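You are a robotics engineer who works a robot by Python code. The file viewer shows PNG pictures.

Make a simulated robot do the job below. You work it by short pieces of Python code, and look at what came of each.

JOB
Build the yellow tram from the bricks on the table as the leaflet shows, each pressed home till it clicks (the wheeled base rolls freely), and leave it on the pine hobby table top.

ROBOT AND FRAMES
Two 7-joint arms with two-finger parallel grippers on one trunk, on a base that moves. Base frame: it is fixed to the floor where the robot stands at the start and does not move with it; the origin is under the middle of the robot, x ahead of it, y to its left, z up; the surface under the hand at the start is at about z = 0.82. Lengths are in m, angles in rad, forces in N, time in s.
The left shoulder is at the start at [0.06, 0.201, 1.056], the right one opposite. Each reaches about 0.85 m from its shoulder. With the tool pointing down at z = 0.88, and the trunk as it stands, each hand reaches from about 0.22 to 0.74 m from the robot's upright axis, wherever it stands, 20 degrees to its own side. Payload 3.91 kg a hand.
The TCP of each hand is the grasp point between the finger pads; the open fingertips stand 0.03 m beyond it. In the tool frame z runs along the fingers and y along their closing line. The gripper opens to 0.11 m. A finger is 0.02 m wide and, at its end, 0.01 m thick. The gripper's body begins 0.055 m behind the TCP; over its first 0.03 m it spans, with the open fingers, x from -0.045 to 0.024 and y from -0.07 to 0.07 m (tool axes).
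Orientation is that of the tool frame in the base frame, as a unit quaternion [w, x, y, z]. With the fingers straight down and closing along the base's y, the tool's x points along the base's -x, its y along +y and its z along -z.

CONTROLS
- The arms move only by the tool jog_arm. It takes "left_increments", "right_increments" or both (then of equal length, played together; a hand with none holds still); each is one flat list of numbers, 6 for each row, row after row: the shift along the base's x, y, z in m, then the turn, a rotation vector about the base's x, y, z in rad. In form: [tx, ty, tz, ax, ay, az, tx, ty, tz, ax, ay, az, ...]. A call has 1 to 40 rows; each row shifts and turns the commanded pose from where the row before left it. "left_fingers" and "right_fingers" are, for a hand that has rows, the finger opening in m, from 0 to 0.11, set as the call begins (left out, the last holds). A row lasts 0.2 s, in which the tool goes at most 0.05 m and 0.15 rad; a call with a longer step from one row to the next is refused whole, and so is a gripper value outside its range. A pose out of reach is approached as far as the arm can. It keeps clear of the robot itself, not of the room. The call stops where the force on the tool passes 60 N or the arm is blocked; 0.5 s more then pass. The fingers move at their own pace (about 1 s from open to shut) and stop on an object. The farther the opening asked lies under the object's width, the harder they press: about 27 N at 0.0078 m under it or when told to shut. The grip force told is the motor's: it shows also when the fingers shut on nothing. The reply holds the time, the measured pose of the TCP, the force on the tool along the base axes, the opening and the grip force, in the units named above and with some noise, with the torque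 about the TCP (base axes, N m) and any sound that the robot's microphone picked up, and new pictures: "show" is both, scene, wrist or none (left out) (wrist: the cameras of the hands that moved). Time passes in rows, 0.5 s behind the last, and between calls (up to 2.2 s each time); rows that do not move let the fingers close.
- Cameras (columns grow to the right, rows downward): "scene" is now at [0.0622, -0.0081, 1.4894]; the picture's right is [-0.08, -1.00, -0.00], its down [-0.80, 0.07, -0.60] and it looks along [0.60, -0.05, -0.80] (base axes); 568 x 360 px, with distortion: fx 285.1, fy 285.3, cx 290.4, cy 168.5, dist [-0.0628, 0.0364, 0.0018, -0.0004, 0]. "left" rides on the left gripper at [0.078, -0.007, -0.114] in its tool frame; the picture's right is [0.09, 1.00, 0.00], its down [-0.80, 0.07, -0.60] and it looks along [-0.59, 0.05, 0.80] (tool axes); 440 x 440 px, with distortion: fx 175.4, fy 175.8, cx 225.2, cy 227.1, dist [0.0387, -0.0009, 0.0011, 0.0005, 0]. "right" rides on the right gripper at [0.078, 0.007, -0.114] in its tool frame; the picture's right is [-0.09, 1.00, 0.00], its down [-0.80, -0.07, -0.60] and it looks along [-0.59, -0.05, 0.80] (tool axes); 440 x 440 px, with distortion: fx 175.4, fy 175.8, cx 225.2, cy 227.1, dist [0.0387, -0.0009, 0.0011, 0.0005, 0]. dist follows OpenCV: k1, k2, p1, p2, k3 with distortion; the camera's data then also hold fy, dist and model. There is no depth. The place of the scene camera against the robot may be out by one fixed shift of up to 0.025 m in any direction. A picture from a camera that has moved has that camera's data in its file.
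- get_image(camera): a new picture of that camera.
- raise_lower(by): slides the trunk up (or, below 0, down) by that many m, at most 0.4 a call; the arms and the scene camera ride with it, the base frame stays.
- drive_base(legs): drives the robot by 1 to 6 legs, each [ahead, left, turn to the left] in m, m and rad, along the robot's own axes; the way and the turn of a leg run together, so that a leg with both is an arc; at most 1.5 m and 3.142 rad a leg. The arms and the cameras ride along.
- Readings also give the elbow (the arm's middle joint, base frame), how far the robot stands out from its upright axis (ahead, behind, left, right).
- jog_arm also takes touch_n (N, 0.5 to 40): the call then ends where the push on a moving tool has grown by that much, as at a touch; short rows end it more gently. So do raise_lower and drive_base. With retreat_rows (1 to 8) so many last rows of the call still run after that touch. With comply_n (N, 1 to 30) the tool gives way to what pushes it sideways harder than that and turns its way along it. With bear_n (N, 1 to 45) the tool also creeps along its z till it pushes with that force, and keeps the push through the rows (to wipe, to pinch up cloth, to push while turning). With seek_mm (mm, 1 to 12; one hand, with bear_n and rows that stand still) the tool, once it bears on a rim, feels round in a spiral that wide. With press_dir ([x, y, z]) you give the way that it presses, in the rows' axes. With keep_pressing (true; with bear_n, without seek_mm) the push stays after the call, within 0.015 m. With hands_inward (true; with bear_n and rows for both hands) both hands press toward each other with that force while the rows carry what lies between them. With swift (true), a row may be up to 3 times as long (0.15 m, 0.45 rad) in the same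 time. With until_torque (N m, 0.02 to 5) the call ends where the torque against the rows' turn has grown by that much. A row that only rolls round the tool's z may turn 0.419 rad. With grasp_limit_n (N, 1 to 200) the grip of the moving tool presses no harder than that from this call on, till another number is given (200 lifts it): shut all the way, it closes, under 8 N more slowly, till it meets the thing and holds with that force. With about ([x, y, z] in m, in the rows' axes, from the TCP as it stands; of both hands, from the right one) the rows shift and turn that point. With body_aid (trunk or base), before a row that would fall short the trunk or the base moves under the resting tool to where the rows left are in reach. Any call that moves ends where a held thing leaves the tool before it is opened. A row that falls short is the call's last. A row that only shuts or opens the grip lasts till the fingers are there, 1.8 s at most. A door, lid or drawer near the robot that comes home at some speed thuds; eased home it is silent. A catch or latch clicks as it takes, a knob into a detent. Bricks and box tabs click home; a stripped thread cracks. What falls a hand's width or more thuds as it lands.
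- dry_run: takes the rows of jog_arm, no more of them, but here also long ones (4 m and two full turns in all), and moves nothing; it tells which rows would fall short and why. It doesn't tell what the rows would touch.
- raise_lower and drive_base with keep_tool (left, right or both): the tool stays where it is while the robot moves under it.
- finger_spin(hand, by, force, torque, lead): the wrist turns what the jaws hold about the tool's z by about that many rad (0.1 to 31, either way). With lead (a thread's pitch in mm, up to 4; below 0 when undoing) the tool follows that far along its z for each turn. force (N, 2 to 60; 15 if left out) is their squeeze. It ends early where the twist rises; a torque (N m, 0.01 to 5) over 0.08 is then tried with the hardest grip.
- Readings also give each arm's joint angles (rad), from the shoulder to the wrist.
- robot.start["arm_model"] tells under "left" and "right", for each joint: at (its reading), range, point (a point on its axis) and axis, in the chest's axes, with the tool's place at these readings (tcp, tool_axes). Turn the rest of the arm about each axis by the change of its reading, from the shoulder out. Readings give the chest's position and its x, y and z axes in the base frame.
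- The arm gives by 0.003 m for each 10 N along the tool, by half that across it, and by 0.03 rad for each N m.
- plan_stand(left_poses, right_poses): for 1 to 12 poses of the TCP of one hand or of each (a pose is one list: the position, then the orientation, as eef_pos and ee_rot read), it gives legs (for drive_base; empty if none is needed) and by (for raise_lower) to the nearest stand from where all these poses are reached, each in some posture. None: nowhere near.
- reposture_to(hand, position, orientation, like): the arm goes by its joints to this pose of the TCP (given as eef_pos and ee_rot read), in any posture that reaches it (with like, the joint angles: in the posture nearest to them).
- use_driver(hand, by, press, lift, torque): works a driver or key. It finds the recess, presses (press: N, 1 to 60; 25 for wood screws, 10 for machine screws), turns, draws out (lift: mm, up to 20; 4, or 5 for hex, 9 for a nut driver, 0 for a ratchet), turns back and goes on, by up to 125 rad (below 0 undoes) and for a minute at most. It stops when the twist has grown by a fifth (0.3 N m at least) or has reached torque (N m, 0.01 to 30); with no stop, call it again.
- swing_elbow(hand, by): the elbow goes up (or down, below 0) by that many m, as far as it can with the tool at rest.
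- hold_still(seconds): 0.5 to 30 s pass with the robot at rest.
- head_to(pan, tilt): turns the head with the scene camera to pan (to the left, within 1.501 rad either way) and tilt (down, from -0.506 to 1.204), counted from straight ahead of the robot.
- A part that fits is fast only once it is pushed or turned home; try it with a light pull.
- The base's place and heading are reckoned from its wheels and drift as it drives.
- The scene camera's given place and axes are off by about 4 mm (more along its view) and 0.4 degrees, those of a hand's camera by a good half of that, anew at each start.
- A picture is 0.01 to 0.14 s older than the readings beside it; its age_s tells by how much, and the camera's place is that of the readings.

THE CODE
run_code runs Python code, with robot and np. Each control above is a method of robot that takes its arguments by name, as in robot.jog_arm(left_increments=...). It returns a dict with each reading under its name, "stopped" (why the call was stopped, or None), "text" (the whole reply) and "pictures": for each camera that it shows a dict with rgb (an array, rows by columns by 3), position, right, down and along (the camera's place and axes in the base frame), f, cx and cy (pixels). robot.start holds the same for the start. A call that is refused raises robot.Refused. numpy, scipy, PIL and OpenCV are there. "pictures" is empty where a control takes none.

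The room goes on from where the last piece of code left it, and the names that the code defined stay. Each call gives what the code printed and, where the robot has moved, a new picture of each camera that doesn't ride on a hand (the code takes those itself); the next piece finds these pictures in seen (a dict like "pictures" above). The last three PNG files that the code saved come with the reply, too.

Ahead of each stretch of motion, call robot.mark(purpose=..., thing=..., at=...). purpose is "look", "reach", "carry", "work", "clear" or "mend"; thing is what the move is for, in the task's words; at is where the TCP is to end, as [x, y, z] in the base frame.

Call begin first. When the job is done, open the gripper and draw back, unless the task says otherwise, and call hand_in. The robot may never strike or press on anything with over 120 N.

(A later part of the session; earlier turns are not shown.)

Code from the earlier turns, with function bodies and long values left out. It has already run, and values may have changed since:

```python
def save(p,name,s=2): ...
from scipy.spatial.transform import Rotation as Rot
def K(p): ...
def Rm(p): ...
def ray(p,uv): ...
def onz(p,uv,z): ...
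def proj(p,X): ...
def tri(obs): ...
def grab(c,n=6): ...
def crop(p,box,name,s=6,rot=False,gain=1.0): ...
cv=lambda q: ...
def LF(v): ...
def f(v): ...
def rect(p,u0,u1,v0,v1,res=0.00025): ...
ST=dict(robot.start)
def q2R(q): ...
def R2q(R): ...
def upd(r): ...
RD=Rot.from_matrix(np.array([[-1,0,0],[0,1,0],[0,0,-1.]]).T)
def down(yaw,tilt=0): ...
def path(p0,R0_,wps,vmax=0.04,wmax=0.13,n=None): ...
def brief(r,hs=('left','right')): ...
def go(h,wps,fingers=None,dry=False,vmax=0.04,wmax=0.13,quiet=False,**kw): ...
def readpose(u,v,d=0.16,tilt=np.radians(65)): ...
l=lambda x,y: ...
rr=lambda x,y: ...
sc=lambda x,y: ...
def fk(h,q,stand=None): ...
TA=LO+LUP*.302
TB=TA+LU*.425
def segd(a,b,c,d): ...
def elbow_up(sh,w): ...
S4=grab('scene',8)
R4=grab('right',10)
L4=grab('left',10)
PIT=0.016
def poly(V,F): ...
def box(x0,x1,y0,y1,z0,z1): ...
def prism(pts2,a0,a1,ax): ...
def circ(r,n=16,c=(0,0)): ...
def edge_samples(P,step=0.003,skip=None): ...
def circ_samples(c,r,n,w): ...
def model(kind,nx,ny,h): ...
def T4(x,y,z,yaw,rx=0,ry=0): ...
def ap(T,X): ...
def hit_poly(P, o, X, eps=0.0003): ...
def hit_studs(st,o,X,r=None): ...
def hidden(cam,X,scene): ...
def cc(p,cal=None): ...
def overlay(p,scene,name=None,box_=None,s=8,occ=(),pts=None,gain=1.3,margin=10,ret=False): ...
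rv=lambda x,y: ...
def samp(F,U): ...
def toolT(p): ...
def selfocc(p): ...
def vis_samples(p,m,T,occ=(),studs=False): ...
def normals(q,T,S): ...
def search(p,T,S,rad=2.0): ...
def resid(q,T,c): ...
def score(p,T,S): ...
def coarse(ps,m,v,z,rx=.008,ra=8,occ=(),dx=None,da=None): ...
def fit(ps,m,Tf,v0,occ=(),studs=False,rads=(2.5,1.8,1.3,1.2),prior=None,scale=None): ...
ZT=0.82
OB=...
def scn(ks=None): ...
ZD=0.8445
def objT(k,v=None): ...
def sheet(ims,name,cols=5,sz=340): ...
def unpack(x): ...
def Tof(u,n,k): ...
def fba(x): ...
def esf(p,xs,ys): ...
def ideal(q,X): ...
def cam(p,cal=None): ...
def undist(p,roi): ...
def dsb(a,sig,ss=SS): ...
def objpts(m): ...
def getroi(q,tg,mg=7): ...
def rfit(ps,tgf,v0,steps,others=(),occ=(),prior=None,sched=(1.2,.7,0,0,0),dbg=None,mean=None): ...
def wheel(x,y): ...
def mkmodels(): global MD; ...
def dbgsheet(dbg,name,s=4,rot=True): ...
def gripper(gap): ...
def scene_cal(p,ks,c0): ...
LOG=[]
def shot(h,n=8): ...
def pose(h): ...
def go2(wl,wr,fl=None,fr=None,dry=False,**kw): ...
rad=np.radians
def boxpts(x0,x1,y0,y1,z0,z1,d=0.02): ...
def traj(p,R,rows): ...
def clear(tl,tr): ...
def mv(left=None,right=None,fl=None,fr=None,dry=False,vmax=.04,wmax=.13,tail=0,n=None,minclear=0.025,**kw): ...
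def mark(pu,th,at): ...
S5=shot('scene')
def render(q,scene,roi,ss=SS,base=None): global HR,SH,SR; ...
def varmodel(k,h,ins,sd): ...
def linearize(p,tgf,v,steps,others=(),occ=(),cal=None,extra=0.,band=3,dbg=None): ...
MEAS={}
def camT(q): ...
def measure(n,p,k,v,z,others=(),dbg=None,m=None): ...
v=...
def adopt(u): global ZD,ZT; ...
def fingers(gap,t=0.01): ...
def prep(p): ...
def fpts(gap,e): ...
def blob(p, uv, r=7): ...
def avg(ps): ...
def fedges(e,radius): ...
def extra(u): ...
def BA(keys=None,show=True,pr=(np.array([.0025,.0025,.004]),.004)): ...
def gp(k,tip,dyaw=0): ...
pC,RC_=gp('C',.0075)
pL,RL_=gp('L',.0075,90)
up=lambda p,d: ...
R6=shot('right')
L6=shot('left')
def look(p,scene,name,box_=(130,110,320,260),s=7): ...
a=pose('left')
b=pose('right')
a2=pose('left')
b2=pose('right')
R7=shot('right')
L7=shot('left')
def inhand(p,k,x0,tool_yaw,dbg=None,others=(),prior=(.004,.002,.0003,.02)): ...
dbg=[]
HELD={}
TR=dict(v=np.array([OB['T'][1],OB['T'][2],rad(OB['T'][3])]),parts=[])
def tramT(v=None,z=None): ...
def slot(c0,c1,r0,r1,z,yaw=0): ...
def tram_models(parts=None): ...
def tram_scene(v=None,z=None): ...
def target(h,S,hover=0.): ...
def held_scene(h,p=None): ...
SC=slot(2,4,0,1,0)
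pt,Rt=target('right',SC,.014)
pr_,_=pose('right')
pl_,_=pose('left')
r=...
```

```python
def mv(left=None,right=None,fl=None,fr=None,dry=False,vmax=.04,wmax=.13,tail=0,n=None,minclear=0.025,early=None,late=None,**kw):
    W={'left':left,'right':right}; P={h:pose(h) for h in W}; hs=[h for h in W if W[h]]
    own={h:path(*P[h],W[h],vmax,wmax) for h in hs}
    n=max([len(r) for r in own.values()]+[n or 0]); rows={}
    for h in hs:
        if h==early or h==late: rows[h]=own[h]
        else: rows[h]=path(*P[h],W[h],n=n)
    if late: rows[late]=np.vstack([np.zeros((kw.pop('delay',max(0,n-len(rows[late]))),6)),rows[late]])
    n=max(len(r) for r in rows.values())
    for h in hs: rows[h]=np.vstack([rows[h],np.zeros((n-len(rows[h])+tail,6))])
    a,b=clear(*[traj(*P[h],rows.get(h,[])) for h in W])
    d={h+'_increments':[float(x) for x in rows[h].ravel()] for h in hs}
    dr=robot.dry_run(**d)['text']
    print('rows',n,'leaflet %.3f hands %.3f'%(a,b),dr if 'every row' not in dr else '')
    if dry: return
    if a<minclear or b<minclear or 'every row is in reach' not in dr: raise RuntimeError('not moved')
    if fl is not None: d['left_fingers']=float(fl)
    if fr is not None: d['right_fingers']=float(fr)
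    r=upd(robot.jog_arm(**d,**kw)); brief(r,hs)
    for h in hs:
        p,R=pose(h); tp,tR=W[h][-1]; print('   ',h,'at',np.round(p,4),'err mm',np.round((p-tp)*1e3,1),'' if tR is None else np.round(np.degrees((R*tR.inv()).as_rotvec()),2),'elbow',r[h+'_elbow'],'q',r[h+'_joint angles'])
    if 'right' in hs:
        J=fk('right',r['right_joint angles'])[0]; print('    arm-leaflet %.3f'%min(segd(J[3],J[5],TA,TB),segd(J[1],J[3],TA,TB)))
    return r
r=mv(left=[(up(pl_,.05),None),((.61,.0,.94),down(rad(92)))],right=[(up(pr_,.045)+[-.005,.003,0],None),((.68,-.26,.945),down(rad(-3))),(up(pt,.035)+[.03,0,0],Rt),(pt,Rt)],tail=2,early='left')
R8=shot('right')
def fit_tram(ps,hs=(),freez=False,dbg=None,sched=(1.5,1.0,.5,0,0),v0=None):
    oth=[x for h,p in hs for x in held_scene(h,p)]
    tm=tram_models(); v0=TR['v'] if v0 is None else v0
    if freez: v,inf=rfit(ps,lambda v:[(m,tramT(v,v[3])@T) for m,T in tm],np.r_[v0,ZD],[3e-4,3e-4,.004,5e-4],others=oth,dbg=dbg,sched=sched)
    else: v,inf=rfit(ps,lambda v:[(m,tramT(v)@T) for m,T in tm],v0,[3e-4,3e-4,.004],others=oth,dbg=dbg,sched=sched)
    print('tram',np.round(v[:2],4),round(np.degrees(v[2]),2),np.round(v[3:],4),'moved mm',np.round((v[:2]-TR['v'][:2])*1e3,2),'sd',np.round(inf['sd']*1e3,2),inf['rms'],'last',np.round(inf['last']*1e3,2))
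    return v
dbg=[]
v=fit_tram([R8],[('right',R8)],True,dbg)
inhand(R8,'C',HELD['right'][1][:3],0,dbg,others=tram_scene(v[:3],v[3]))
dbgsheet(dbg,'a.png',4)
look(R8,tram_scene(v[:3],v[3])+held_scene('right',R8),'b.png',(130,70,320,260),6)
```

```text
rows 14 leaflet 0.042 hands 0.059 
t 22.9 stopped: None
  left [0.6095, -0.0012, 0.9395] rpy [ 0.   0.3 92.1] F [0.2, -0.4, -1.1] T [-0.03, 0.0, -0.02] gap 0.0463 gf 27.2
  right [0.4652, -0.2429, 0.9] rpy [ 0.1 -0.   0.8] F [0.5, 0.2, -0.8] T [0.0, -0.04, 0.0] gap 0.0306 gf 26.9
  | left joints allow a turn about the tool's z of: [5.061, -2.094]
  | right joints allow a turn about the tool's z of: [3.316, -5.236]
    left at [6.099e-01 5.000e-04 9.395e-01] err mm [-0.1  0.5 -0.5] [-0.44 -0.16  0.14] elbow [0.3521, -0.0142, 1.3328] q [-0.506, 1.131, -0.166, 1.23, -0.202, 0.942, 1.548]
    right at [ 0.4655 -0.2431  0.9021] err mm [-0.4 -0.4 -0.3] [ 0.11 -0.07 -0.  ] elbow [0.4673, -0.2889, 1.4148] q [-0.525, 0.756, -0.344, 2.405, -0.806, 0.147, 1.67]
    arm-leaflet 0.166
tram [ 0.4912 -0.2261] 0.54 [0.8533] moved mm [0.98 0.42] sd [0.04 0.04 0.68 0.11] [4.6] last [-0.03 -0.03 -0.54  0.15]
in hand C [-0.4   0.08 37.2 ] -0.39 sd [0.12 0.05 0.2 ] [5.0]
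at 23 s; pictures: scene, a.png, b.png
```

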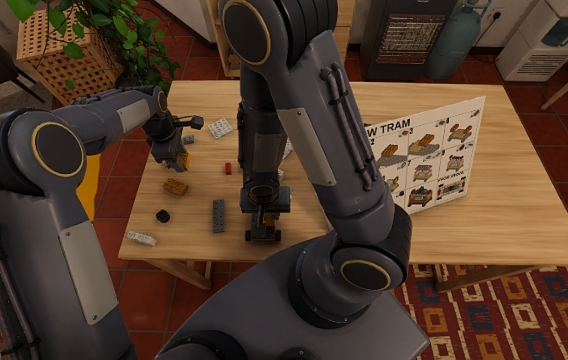

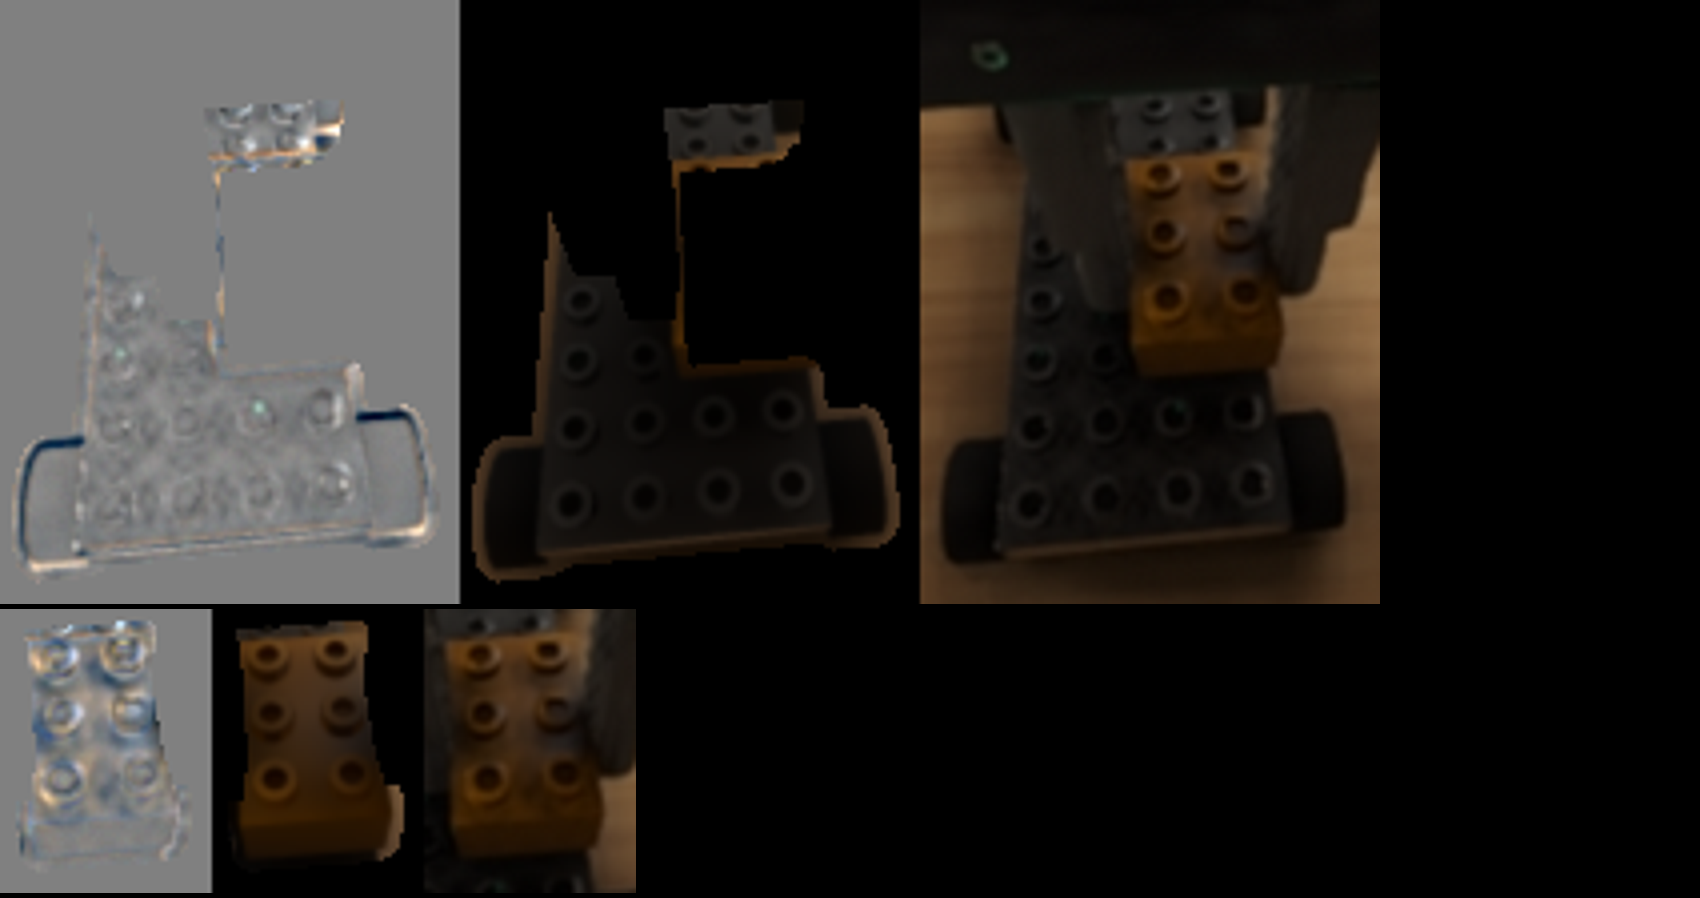

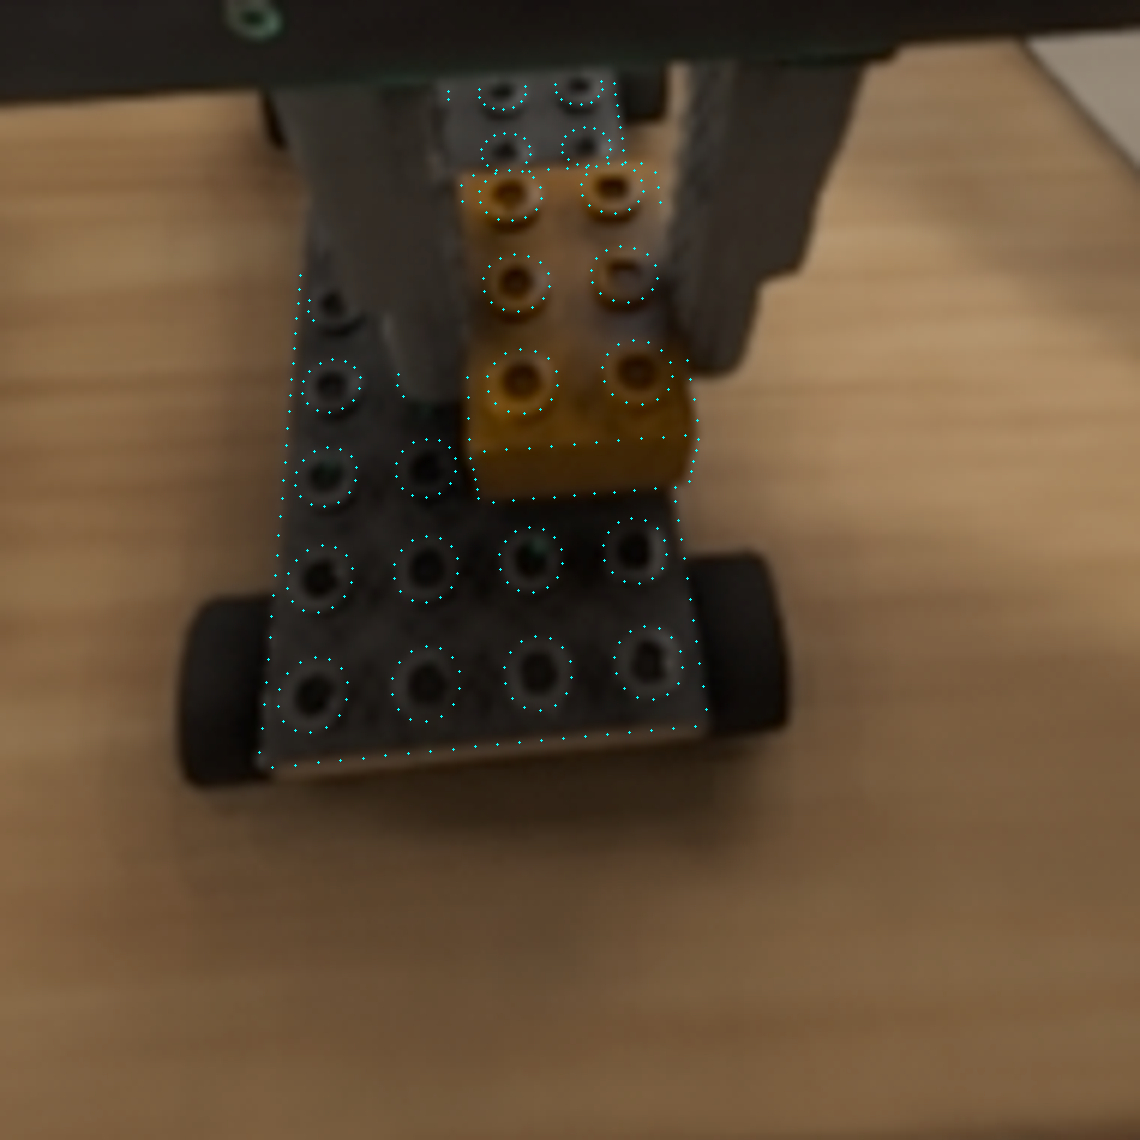

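```python
def basemodel(w,zd):
    ax,r,yc,wd,th=w; m=model('base',10,4,0); a=5*PIT-1e-4;b=2*PIT-1e-4
    m['parts']=[box(-a,a,-b,b,-th,0)]
    for x in (-ax,ax):
        for y in (-yc,yc):
            P=prism(circ(r,18,(x,ZT+r-zd)),y-wd/2,y+wd/2,'y'); P['cl']={i:12 if i>1 else 13 for i in range(20)}; m['parts'].append(P)
    return m
dbg=[]
vv,inf=rfit([R8,R4,L4],lambda v:[(basemodel(v[4:],v[3]),tramT(v,v[3]))],np.r_[v,.065,.0145,.0405,.013,.009],[3e-4,3e-4,.004,5e-4,5e-4,4e-4,4e-4,5e-4,8e-4],others=held_scene('right',R8)[:0],occ=[],dbg=dbg,sched=(1,.5,0,0,0,0))
print(np.round(vv,4),np.round(inf['sd']*1e3,2),inf['rms'],np.round(inf['last']*1e3,2))
MD['base']=basemodel(vv[4:],vv[3])
dbgsheet(dbg,'a.png',3)
v8=fit_tram([R8],[('right',R8)],True,v0=vv[:3]); v4=fit_tram([R4],[],True,v0=vv[:3])
```

```text
[ 0.4903 -0.2262  0.0121  0.8513  0.0643  0.0142  0.0388  0.0155  0.0039] [0.02 0.03 0.38 0.07 0.05 0.04 0.08 0.16 0.33] [7.1, 4.7, 6.0] [-0.06 -0.02  0.14 -0.13 -0.03 -0.   -0.09  0.18 -0.65]
tram [ 0.4911 -0.2261] 0.55 [0.8522] moved mm [0.91 0.48] sd [0.03 0.04 0.6  0.1 ] [3.8] last [ 0.01 -0.03 -0.29  0.16]
tram [ 0.49   -0.2265] 0.89 [0.8512] moved mm [-0.28  0.08] sd [0.03 0.03 0.51 0.12] [4.4] last [ 0.01 -0.03  0.04  0.01]
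at 23 s; pictures: a.png
```

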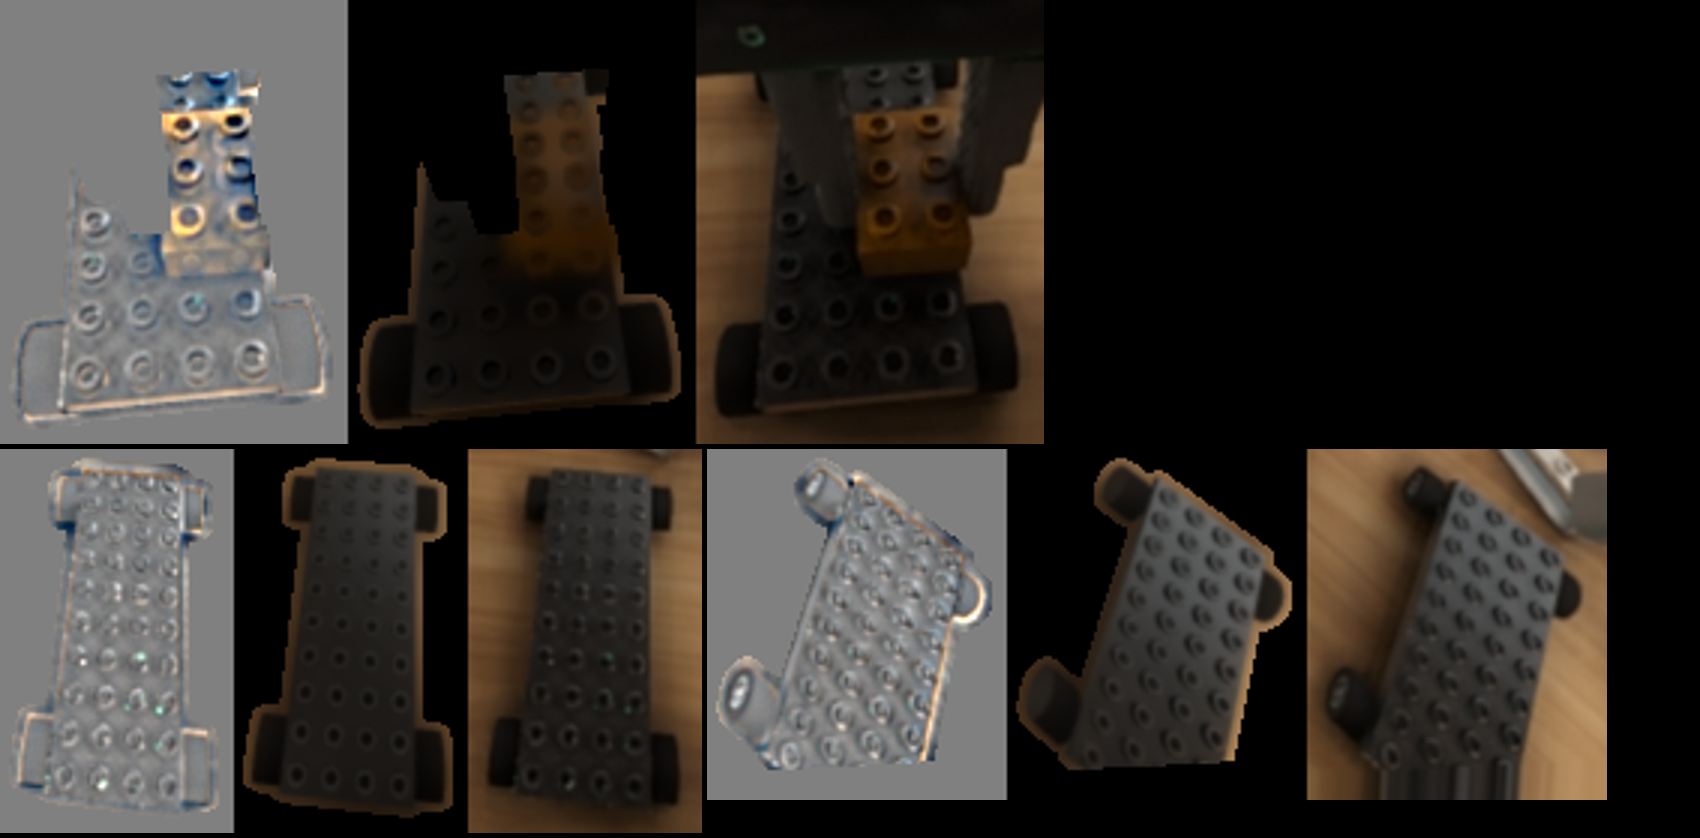

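```python
MD['base']=basemodel([.0641,.0142,.0398,.0135,.0064],.852)
TR['v']=np.array([.4910,-.2261,rad(.58)]); ZD=.852
HELD['right']=('C',np.array([-.00045,0,.0373,rad(-.15)]),T4(-.00045,0,.0373,0)@T4(0,0,0,0,0,np.pi)@T4(0,0,0,rad(-.15)))
pt,Rt=target('right',SC)
mark('carry','yellow 2x3 brick (step 2)',pt)
r=mv(right=[(up(pt,.0055),Rt)],n=2)
def state(h,S):
    pt,Rt=target(h,S); p,R=pose(h); e=tramT()[:3,:3].T@(p-pt)
    print('   off seat mm (along, across, up)',np.round(e*1e3,2),'deg',np.round(np.degrees((R*Rt.inv()).as_rotvec()),2)); return e
state('right',SC)
mark('work','yellow 2x3 brick (step 2)',pt)
r=upd(robot.jog_arm(right_increments=[0.]*6*5,bear_n=20)); brief(r,['right']); state('right',SC)
R9=shot('right'); look(R9,tram_scene()+held_scene('right',R9),'b.png',(130,70,320,260),6)
```

```text
rows 2 leaflet 0.059 hands 0.097 
t 23.6 stopped: None
  right [0.4657, -0.2426, 0.8945] rpy [ 0.1 -0.   0.8] F [0.0, 0.1, -0.2] T [0.0, -0.01, -0.03] gap 0.0306 gf 26.7
  | right joints allow a turn about the tool's z of: [3.491, -5.236]
    right at [ 0.4659 -0.243   0.8938] err mm [-0.8 -0.7 -1. ] [ 0.13 -0.   -0.12] elbow [0.4676, -0.2793, 1.4074] q [-0.534, 0.787, -0.367, 2.4, -0.812, 0.115, 1.674]
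    arm-leaflet 0.164
   off seat mm (along, across, up) [-0.84 -0.65  4.49] deg [ 0.13 -0.   -0.12]
t 25.0 stopped: None
  right [0.4656, -0.2413, 0.8899] rpy [-0.  -0.1  0.8] F [0.4, 0.0, 17.8] T [-0.18, -0.11, 0.14] gap 0.0306 gf 27.3
  | right joints allow a turn about the tool's z of: [3.491, -5.236]
  | heard: click
   off seat mm (along, across, up) [-0.41  0.12  0.57] deg [ 0.06 -0.06  0.03]
at 25 s; pictures: scene, b.png
```

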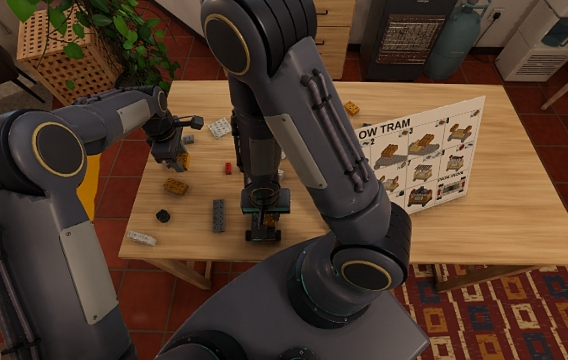

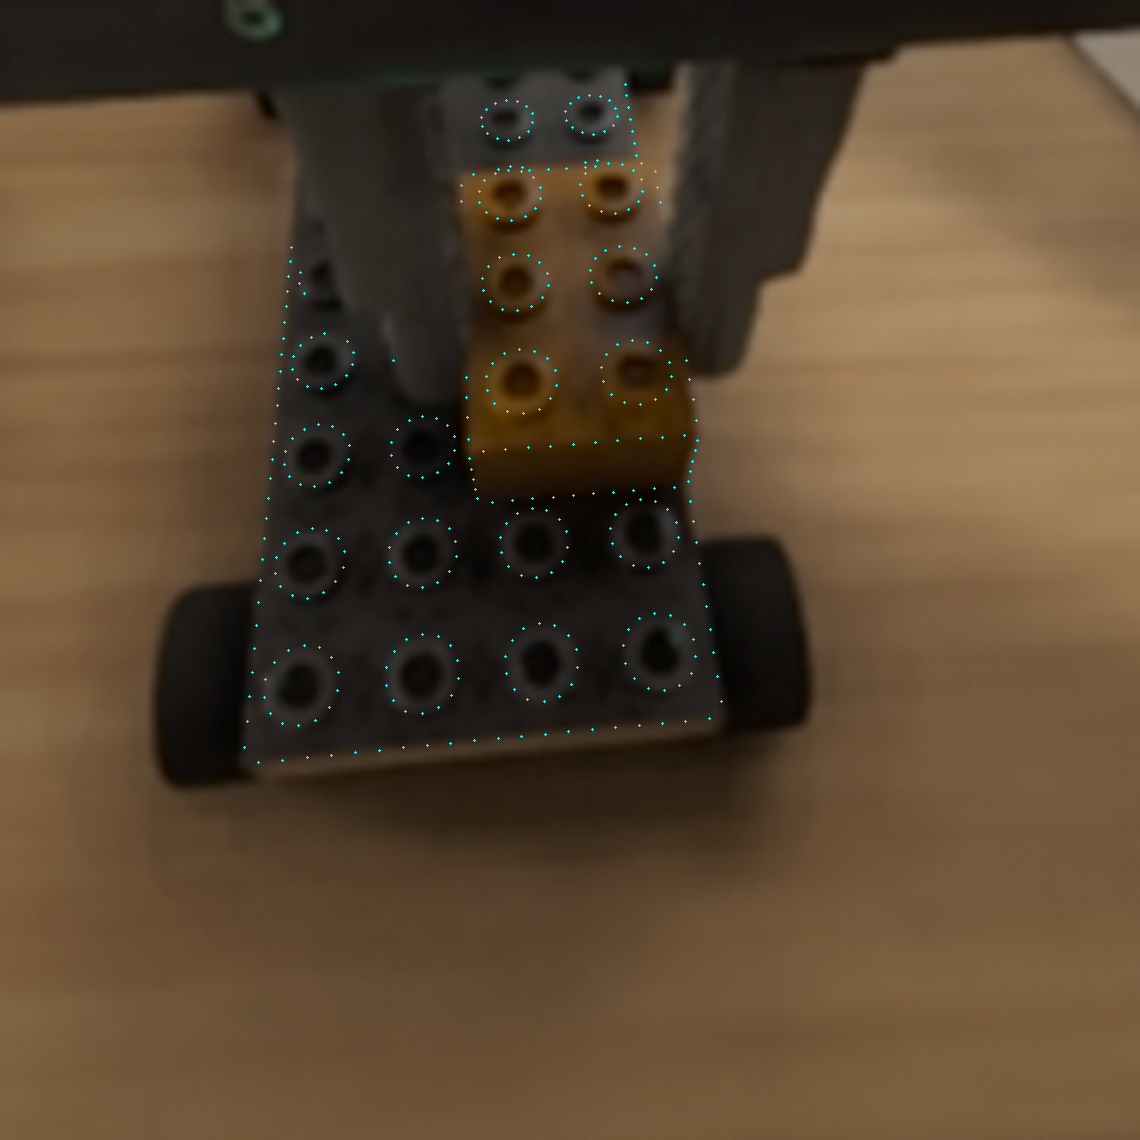

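```python
ZD=.8524
TR['parts'].append(('b23',SC)); del OB['C']; 
for key in [k for k in MEAS if k[1]=='C']: del MEAS[key]
HELD.pop('right')
def grip(h,w):
    a=pose(h)[0]; r=upd(robot.jog_arm(**{h+'_increments':[0.]*6,h+'_fingers':float(w)})); brief(r,[h]); print('   shift',np.round((pose(h)[0]-a)*1e3,2)); return r
pD,RD_=gp('D',.0075)
mark('clear','yellow 2x3 brick (step 2)',up(pose('right')[0],.05))
grip('right',.056)
SL=slot(2,4,2,3,0); pt,Rt=target('left',SL,.013); print(pt,np.degrees((Rt*RD.inv()).as_rotvec()))
pr_,_=pose('right')
mark('carry','yellow 2x3 brick (step 2)',up(pt,-.013))
r=mv(left=[(up(pt,.03)+[.01,.03,0],Rt),(pt,Rt)],right=[(up(pr_,.045),None),((.68,-.26,.95),down(rad(8))),(up(pD,.05)+[-.01,.01,0],RD_),(pD,RD_)],tail=2,late='left')
L10=shot('left');R10=shot('right'); dbg=[]
v=fit_tram([L10],[('left',L10)],True,dbg); v=fit_tram([L10],[('left',L10)],False)
inhand(L10,'L',HELD['left'][1][:3],-np.pi/2,dbg,others=tram_scene(v[:3]))
dbgsheet(dbg,'a.png',3)
look(L10,tram_scene(v[:3])+held_scene('left',L10),'b.png',(100,70,350,260),6)
look(R10,scn('DE'),'c.png',s=4)
```

```text
t 29.6 stopped: None
  right [0.4668, -0.2415, 0.8878] rpy [0.  0.  0.7] F [0.7, 0.5, -0.1] T [-0.02, 0.02, -0.01] gap 0.0555 gf 0.1
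  | right joints allow a turn about the tool's z of: [3.491, -5.236]
   shift [ 0.87 -0.67 -1.71]
[ 0.46693971 -0.20929953  0.90460257] [-5.53264899e-15  5.49847347e-15  9.03550149e+01]
rows 18 leaflet 0.038 hands 0.062 
t 34.2 stopped: None
  left [0.4662, -0.2104, 0.9026] rpy [ 0.1 -0.4 90. ] F [-0.9, 0.5, 0.0] T [0.03, 0.0, 0.0] gap 0.0463 gf 26.5
  right [0.872, -0.5119, 0.8493] rpy [-0.  -0.4 38.3] F [0.7, 0.6, 1.0] T [0.03, 0.04, -0.01] gap 0.0555 gf 0.1
  | left joints allow a turn about the tool's z of: [5.76, -1.92]
  | right joints allow a turn about the tool's z of: [4.189, -2.618]
    left at [ 0.4665 -0.2109  0.9025] err mm [-0.5 -1.6 -2.1] [ 0.22  0.06 -0.11] elbow [0.3233, -0.1492, 1.3796] q [-0.995, 1.079, -0.166, 1.827, -0.148, 0.522, 1.991]
    right at [ 0.8719 -0.5104  0.8506] err mm [ 0.5  1.6 -6.3] [ 0.22 -0.18  0.09] elbow [0.6191, -0.538, 1.2439] q [0.867, 0.988, 0.182, 1.042, -0.503, 0.916, -0.571]
    arm-leaflet 0.133
tram [ 0.4901 -0.2269] 0.12 [0.8507] moved mm [-0.86 -0.81] sd [0.02 0.02 0.29 0.04] [5.4] last [-0.06 -0.12 -0.41 -0.21]
tram [ 0.4901 -0.227 ] 0.2 [] moved mm [-0.95 -0.93] sd [0.02 0.02 0.32] [6.2] last [-0.07 -0.1   0.16]
in hand L [ 1.01 -0.08 39.32] -89.91 sd [0.1  0.03 0.16] [4.7]
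at 34 s; pictures: scene, a.png, b.png, c.png
```

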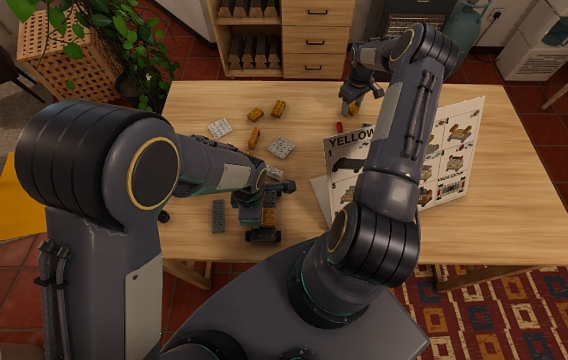

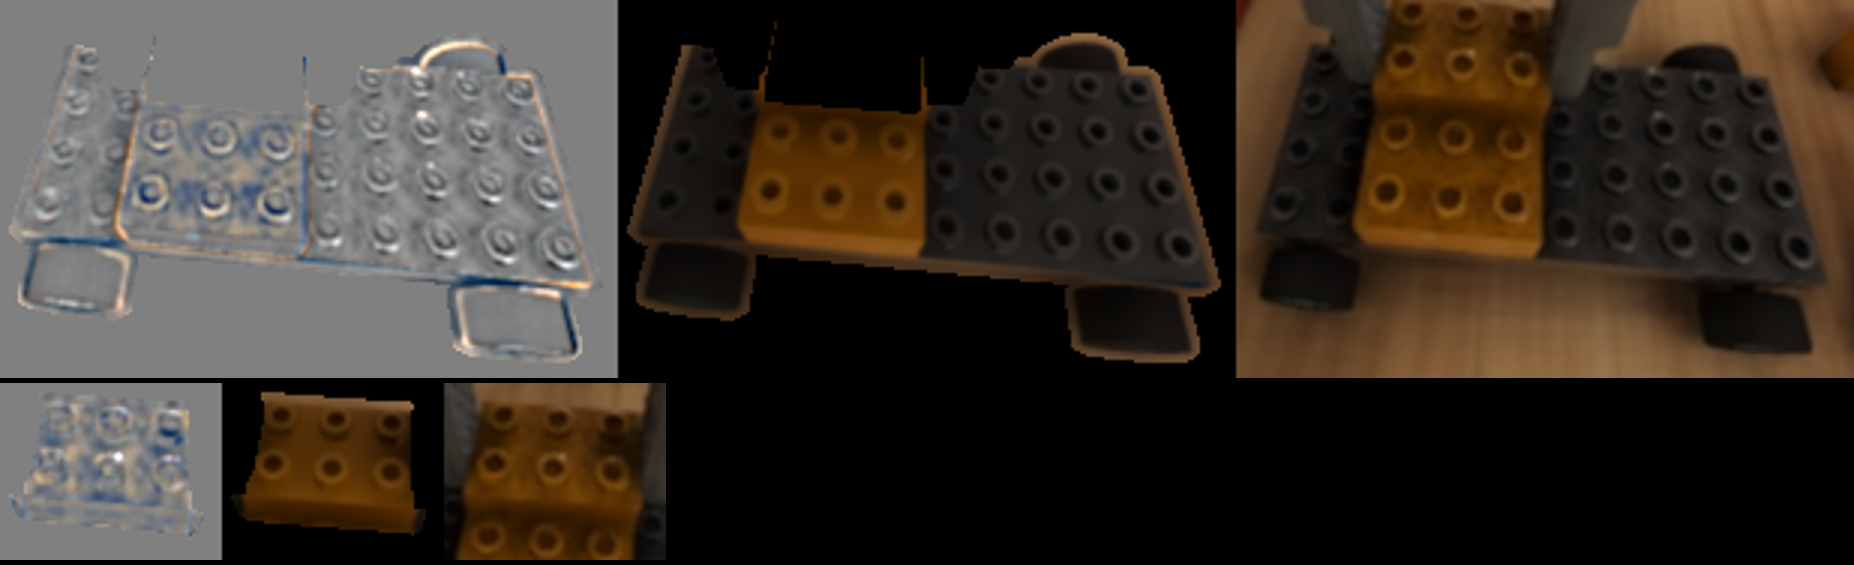

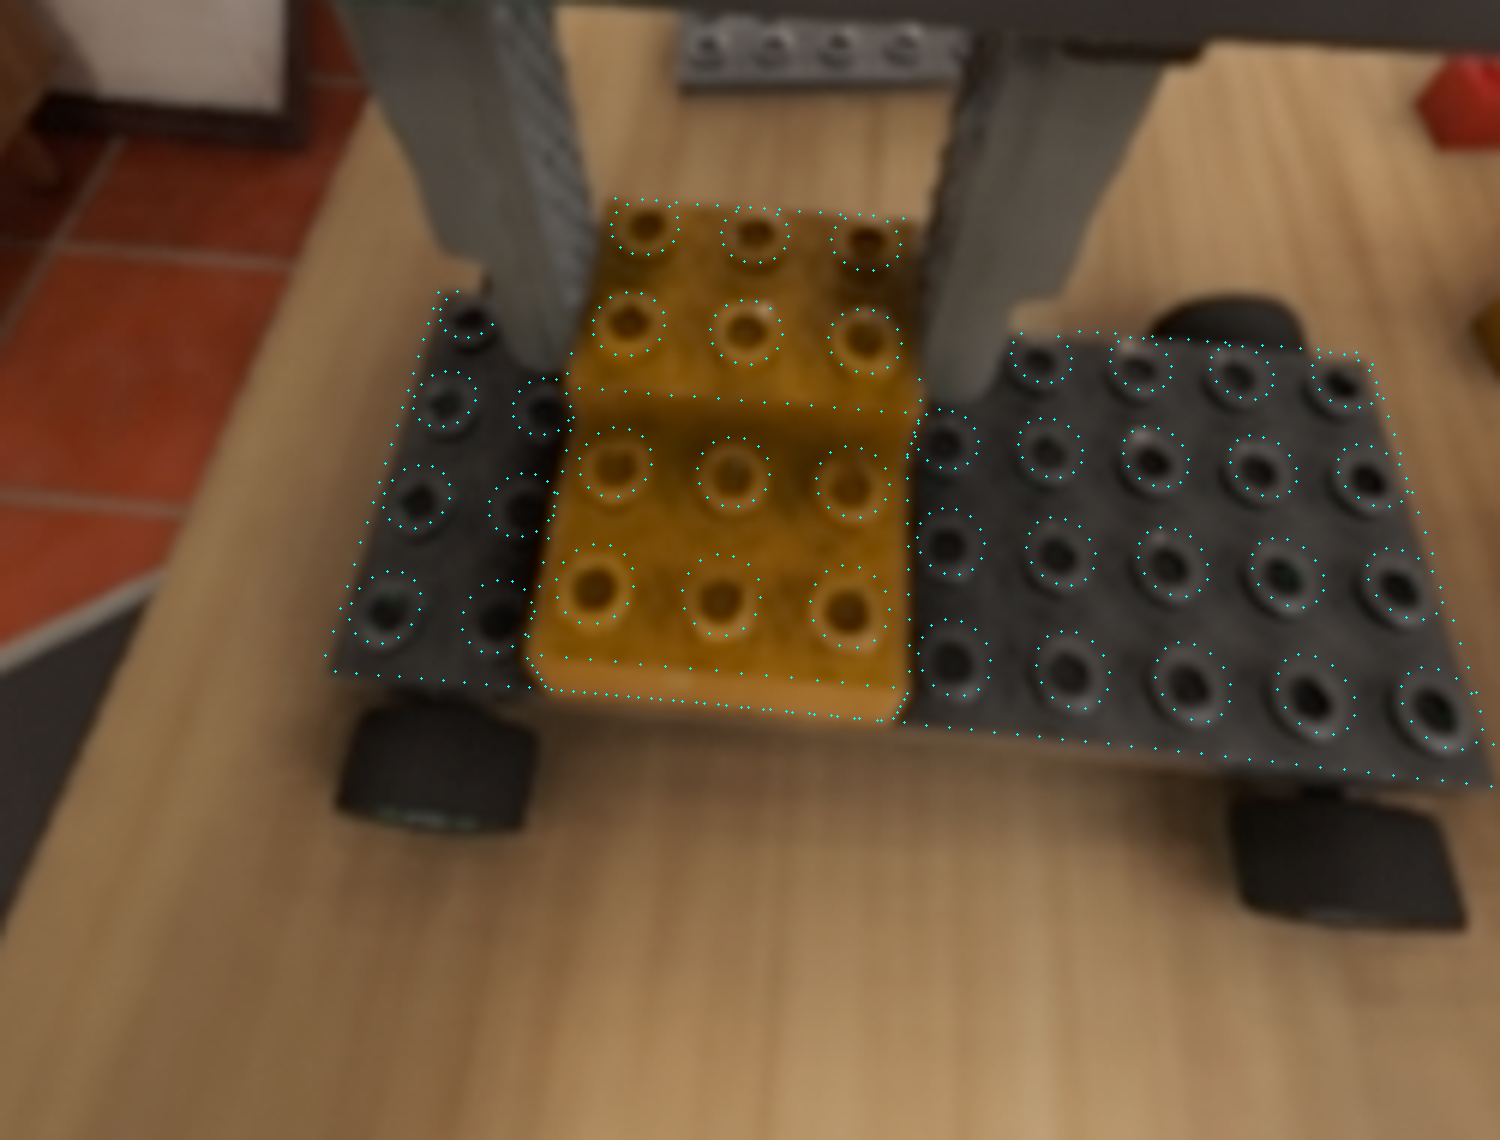

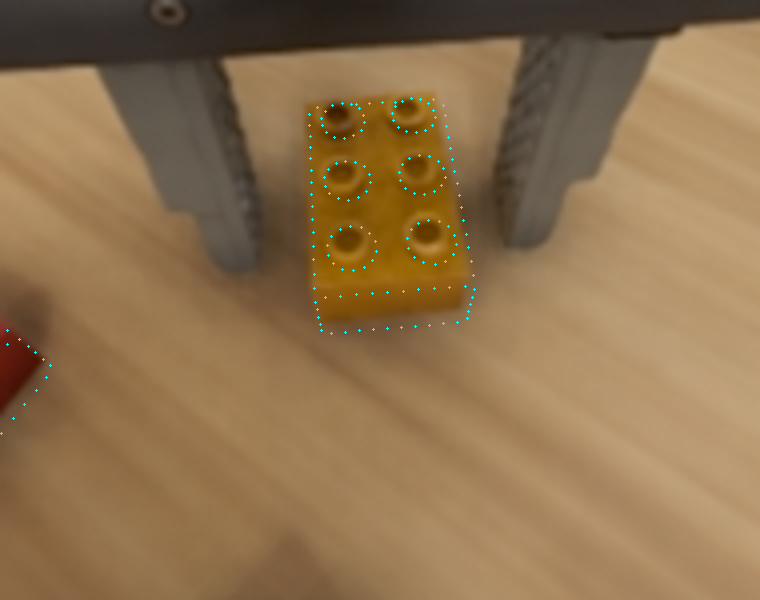

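```python
print(ST['chest position'],ST['chest axes'],ST['trunk travel left (down, up)'],ST['robot x, y, heading'])
print(S4['position'],S4['along'],S5['position'],S5['along']); S10=shot('scene',2); print(S10['position'],S10['along'])
def refit(p,k,freez=False,others=(),dbg=None):
    m=MD[OB[k][0]]; v0=[OB[k][1],OB[k][2],rad(OB[k][3])]
    if freez: v,inf=rfit([p],lambda v:[(m,T4(v[0],v[1],v[3],v[2]))],v0+[ZT],[3e-4,3e-4,.008,5e-4],others=others,dbg=dbg,sched=(2,1.2,.7,0,0,0))
    else: v,inf=rfit([p],lambda v:[(m,T4(v[0],v[1],ZT,v[2]))],v0,[3e-4,3e-4,.008],others=others,dbg=dbg,sched=(2,1.2,.7,0,0))
    print(k,np.round(v[:2],4),round(np.degrees(v[2]),2),np.round(v[3:],4),'moved',np.round((v[:2]-v0[:2])*1e3,2),inf['rms'])
    if not freez: OB[k][1:]=[v[0],v[1],np.degrees(v[2])]
    return v
refit(R10,'D',True); refit(R10,'E',True)
for h in ('left','right'):
    d=np.array([T[:3,:3].T@(p-T[:3,3]) for hh,T,p,q in LOG if hh==h]); print(h,np.round(d.mean(0)*1e3,2),np.round(d.std(0)*1e3,2))
```

```text
[0.1556, -0.2943, 1.1439] [[0.8163, 0.5776, -0.0018], [-0.5776, 0.8163, 0.0019], [0.0026, -0.0005, 1.0]] [-0.588, 0.002] [0.1543, -0.2971, 0.619]
[ 0.2092 -0.3104  1.5668] [ 0.4972 -0.0018 -0.8676] [ 0.2117 -0.3116  1.5667] [ 0.4958 -0.0014 -0.8684]
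[ 0.2117 -0.313   1.567 ] [ 4.958e-01 -6.000e-04 -8.684e-01]
D [ 0.872  -0.5101] 39.26 [0.8199] moved [0.7  1.92] [4.2]
E [ 0.7896 -0.461 ] 5.87 [0.817] moved [0.24 3.94] [4.1]
left [ 0.27 -0.55 -0.86] [0.8  0.84 0.99]
right [0.08 1.07 0.53] [0.56 0.78 0.87]
at 34 s; pictures: none, as the robot has not moved
```

```python
def setheld(h,k,v): v=np.array(v,float); HELD[h]=(k,v,T4(v[0],v[1],v[2],0)@T4(0,0,0,0,0,np.pi)@T4(0,0,0,v[3]))
refit(R10,'D')
TR['v']=np.array([.4901,-.2270,rad(.17)]); setheld('left','L',[.0009,0,.0393,rad(-89.9)])
pt,Rt=target('left',SL); pD,RD_=gp('D',.0075)
state('left',SL)
mark('carry','yellow 2x3 brick (step 2)',pt)
r=mv(left=[(up(pt,.0055),Rt)],right=[(pD,RD_)],n=2)
state('left',SL)
mark('work','yellow 2x3 brick (step 2)',pt)
r=upd(robot.jog_arm(left_increments=[0.]*6*5,bear_n=20)); brief(r,['left']); state('left',SL)
print(pose('right')[0]-pD)
L11=shot('left'); look(L11,tram_scene()+held_scene('left',L11),'b.png',(100,70,350,260),5)
```

```text
D [ 0.8723 -0.5099] 39.24 [] moved [0.98 2.09] [4.2]
   off seat mm (along, across, up) [ 0.4  -0.73 10.81] deg [0.22 0.05 0.18]
rows 2 leaflet 0.081 hands 0.330 
t 34.9 stopped: None
  left [0.4665, -0.2097, 0.8998] rpy [ 0.1 -0.2 90. ] F [0.4, 0.3, -1.6] T [0.02, -0.02, 0.0] gap 0.0463 gf 27.3
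  right [0.8708, -0.512, 0.8572] rpy [-0.1 -0.1 39. ] F [0.1, 0.8, -1.3] T [-0.03, 0.03, -0.03] gap 0.0555 gf 0.0
  | left joints allow a turn about the tool's z of: [5.76, -1.92]
  | right joints allow a turn about the tool's z of: [4.189, -2.618]
    left at [ 0.466  -0.2095  0.8983] err mm [-0.   0.7  1.1] [0.16 0.04 0.01] elbow [0.3244, -0.1475, 1.3779] q [-0.99, 1.087, -0.168, 1.829, -0.15, 0.511, 1.988]
    right at [ 0.8719 -0.5122  0.8564] err mm [-0.4 -2.2 -0.5] [-0.1   0.03 -0.16] elbow [0.6175, -0.5374, 1.2494] q [0.864, 0.974, 0.182, 1.051, -0.506, 0.927, -0.578]
    arm-leaflet 0.136
   off seat mm (along, across, up) [-0.05  0.68  6.63] deg [0.16 0.04 0.01]
t 36.1 stopped: None
  left [0.4671, -0.2079, 0.8942] rpy [ 0.1 -0.1 90.2] F [-0.6, 0.6, 18.4] T [-0.12, 0.18, 0.02] gap 0.0463 gf 26.9
  | left joints allow a turn about the tool's z of: [5.76, -1.92]
   off seat mm (along, across, up) [1.18 0.9  1.84] deg [-0.12  0.04  0.07]
[-0.00044994 -0.00230368 -0.00062003]
at 36 s; pictures: scene, b.png
```

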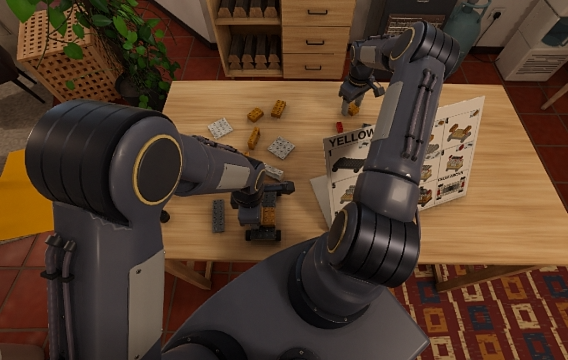

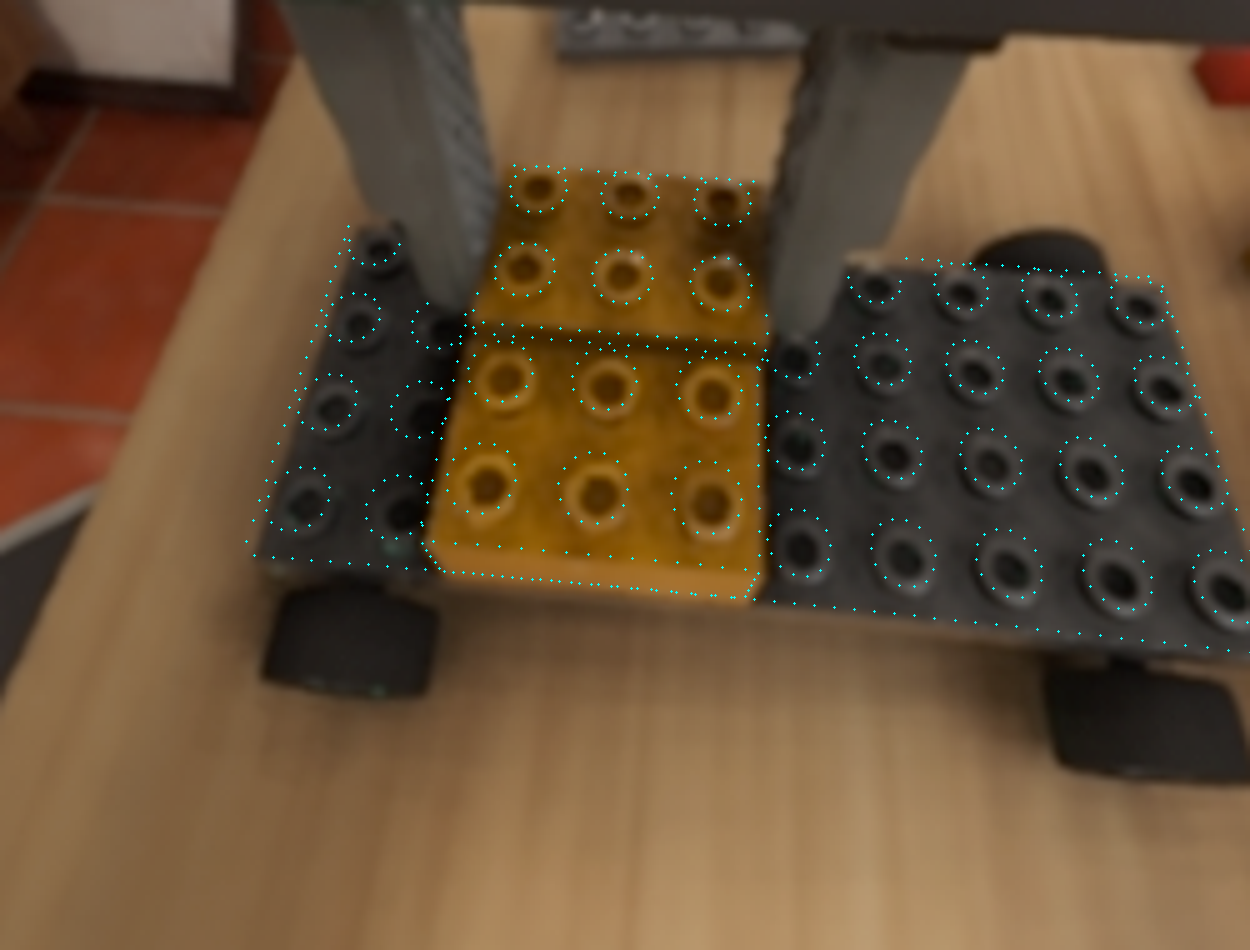

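```python
dbg=[]
v=fit_tram([L11],[('left',L11)],True,dbg,sched=(1.2,.7,0,0,0,0))
w,Th=inhand(L11,'L',HELD['left'][1][:3],-np.pi/2,dbg,others=tram_scene(v[:3],v[3]),prior=(.004,.002,.002,.02))
E_=np.linalg.inv(tramT(v[:3],v[3])@SL)@toolT(L11)@Th; print('brick in slot frame',np.round(E_[:3,3]*1e3,2),np.round(Rot.from_matrix(E_[:3,:3]).as_rotvec(degrees=True),2))
dbgsheet(dbg,'a.png',3)
crop(L11,(175,115,290,220),'b.png',12,rot=True,gain=1.5)
R11=shot('right'); refit(R11,'D',True); refit(R11,'E',True)
```

```text
tram [ 0.491  -0.2275] 0.04 [0.8505] moved mm [ 0.87 -0.5 ] sd [0.01 0.01 0.22 0.03] [5.2] last [ 0.03 -0.03  0.46 -0.08]
in hand L [ 0.62 -0.04 39.82] -89.76 sd [0.15 0.04 0.25] [5.1]
brick in slot frame [0.49 1.56 3.27] [-0.12  0.04  0.33]
D [ 0.8731 -0.512 ] 39.19 [0.819] moved [ 0.79 -2.03] [3.8]
E [ 0.7904 -0.4633] 5.73 [0.8168] moved [1.   1.71] [4.1]
at 36 s; pictures: a.png, b.png
```

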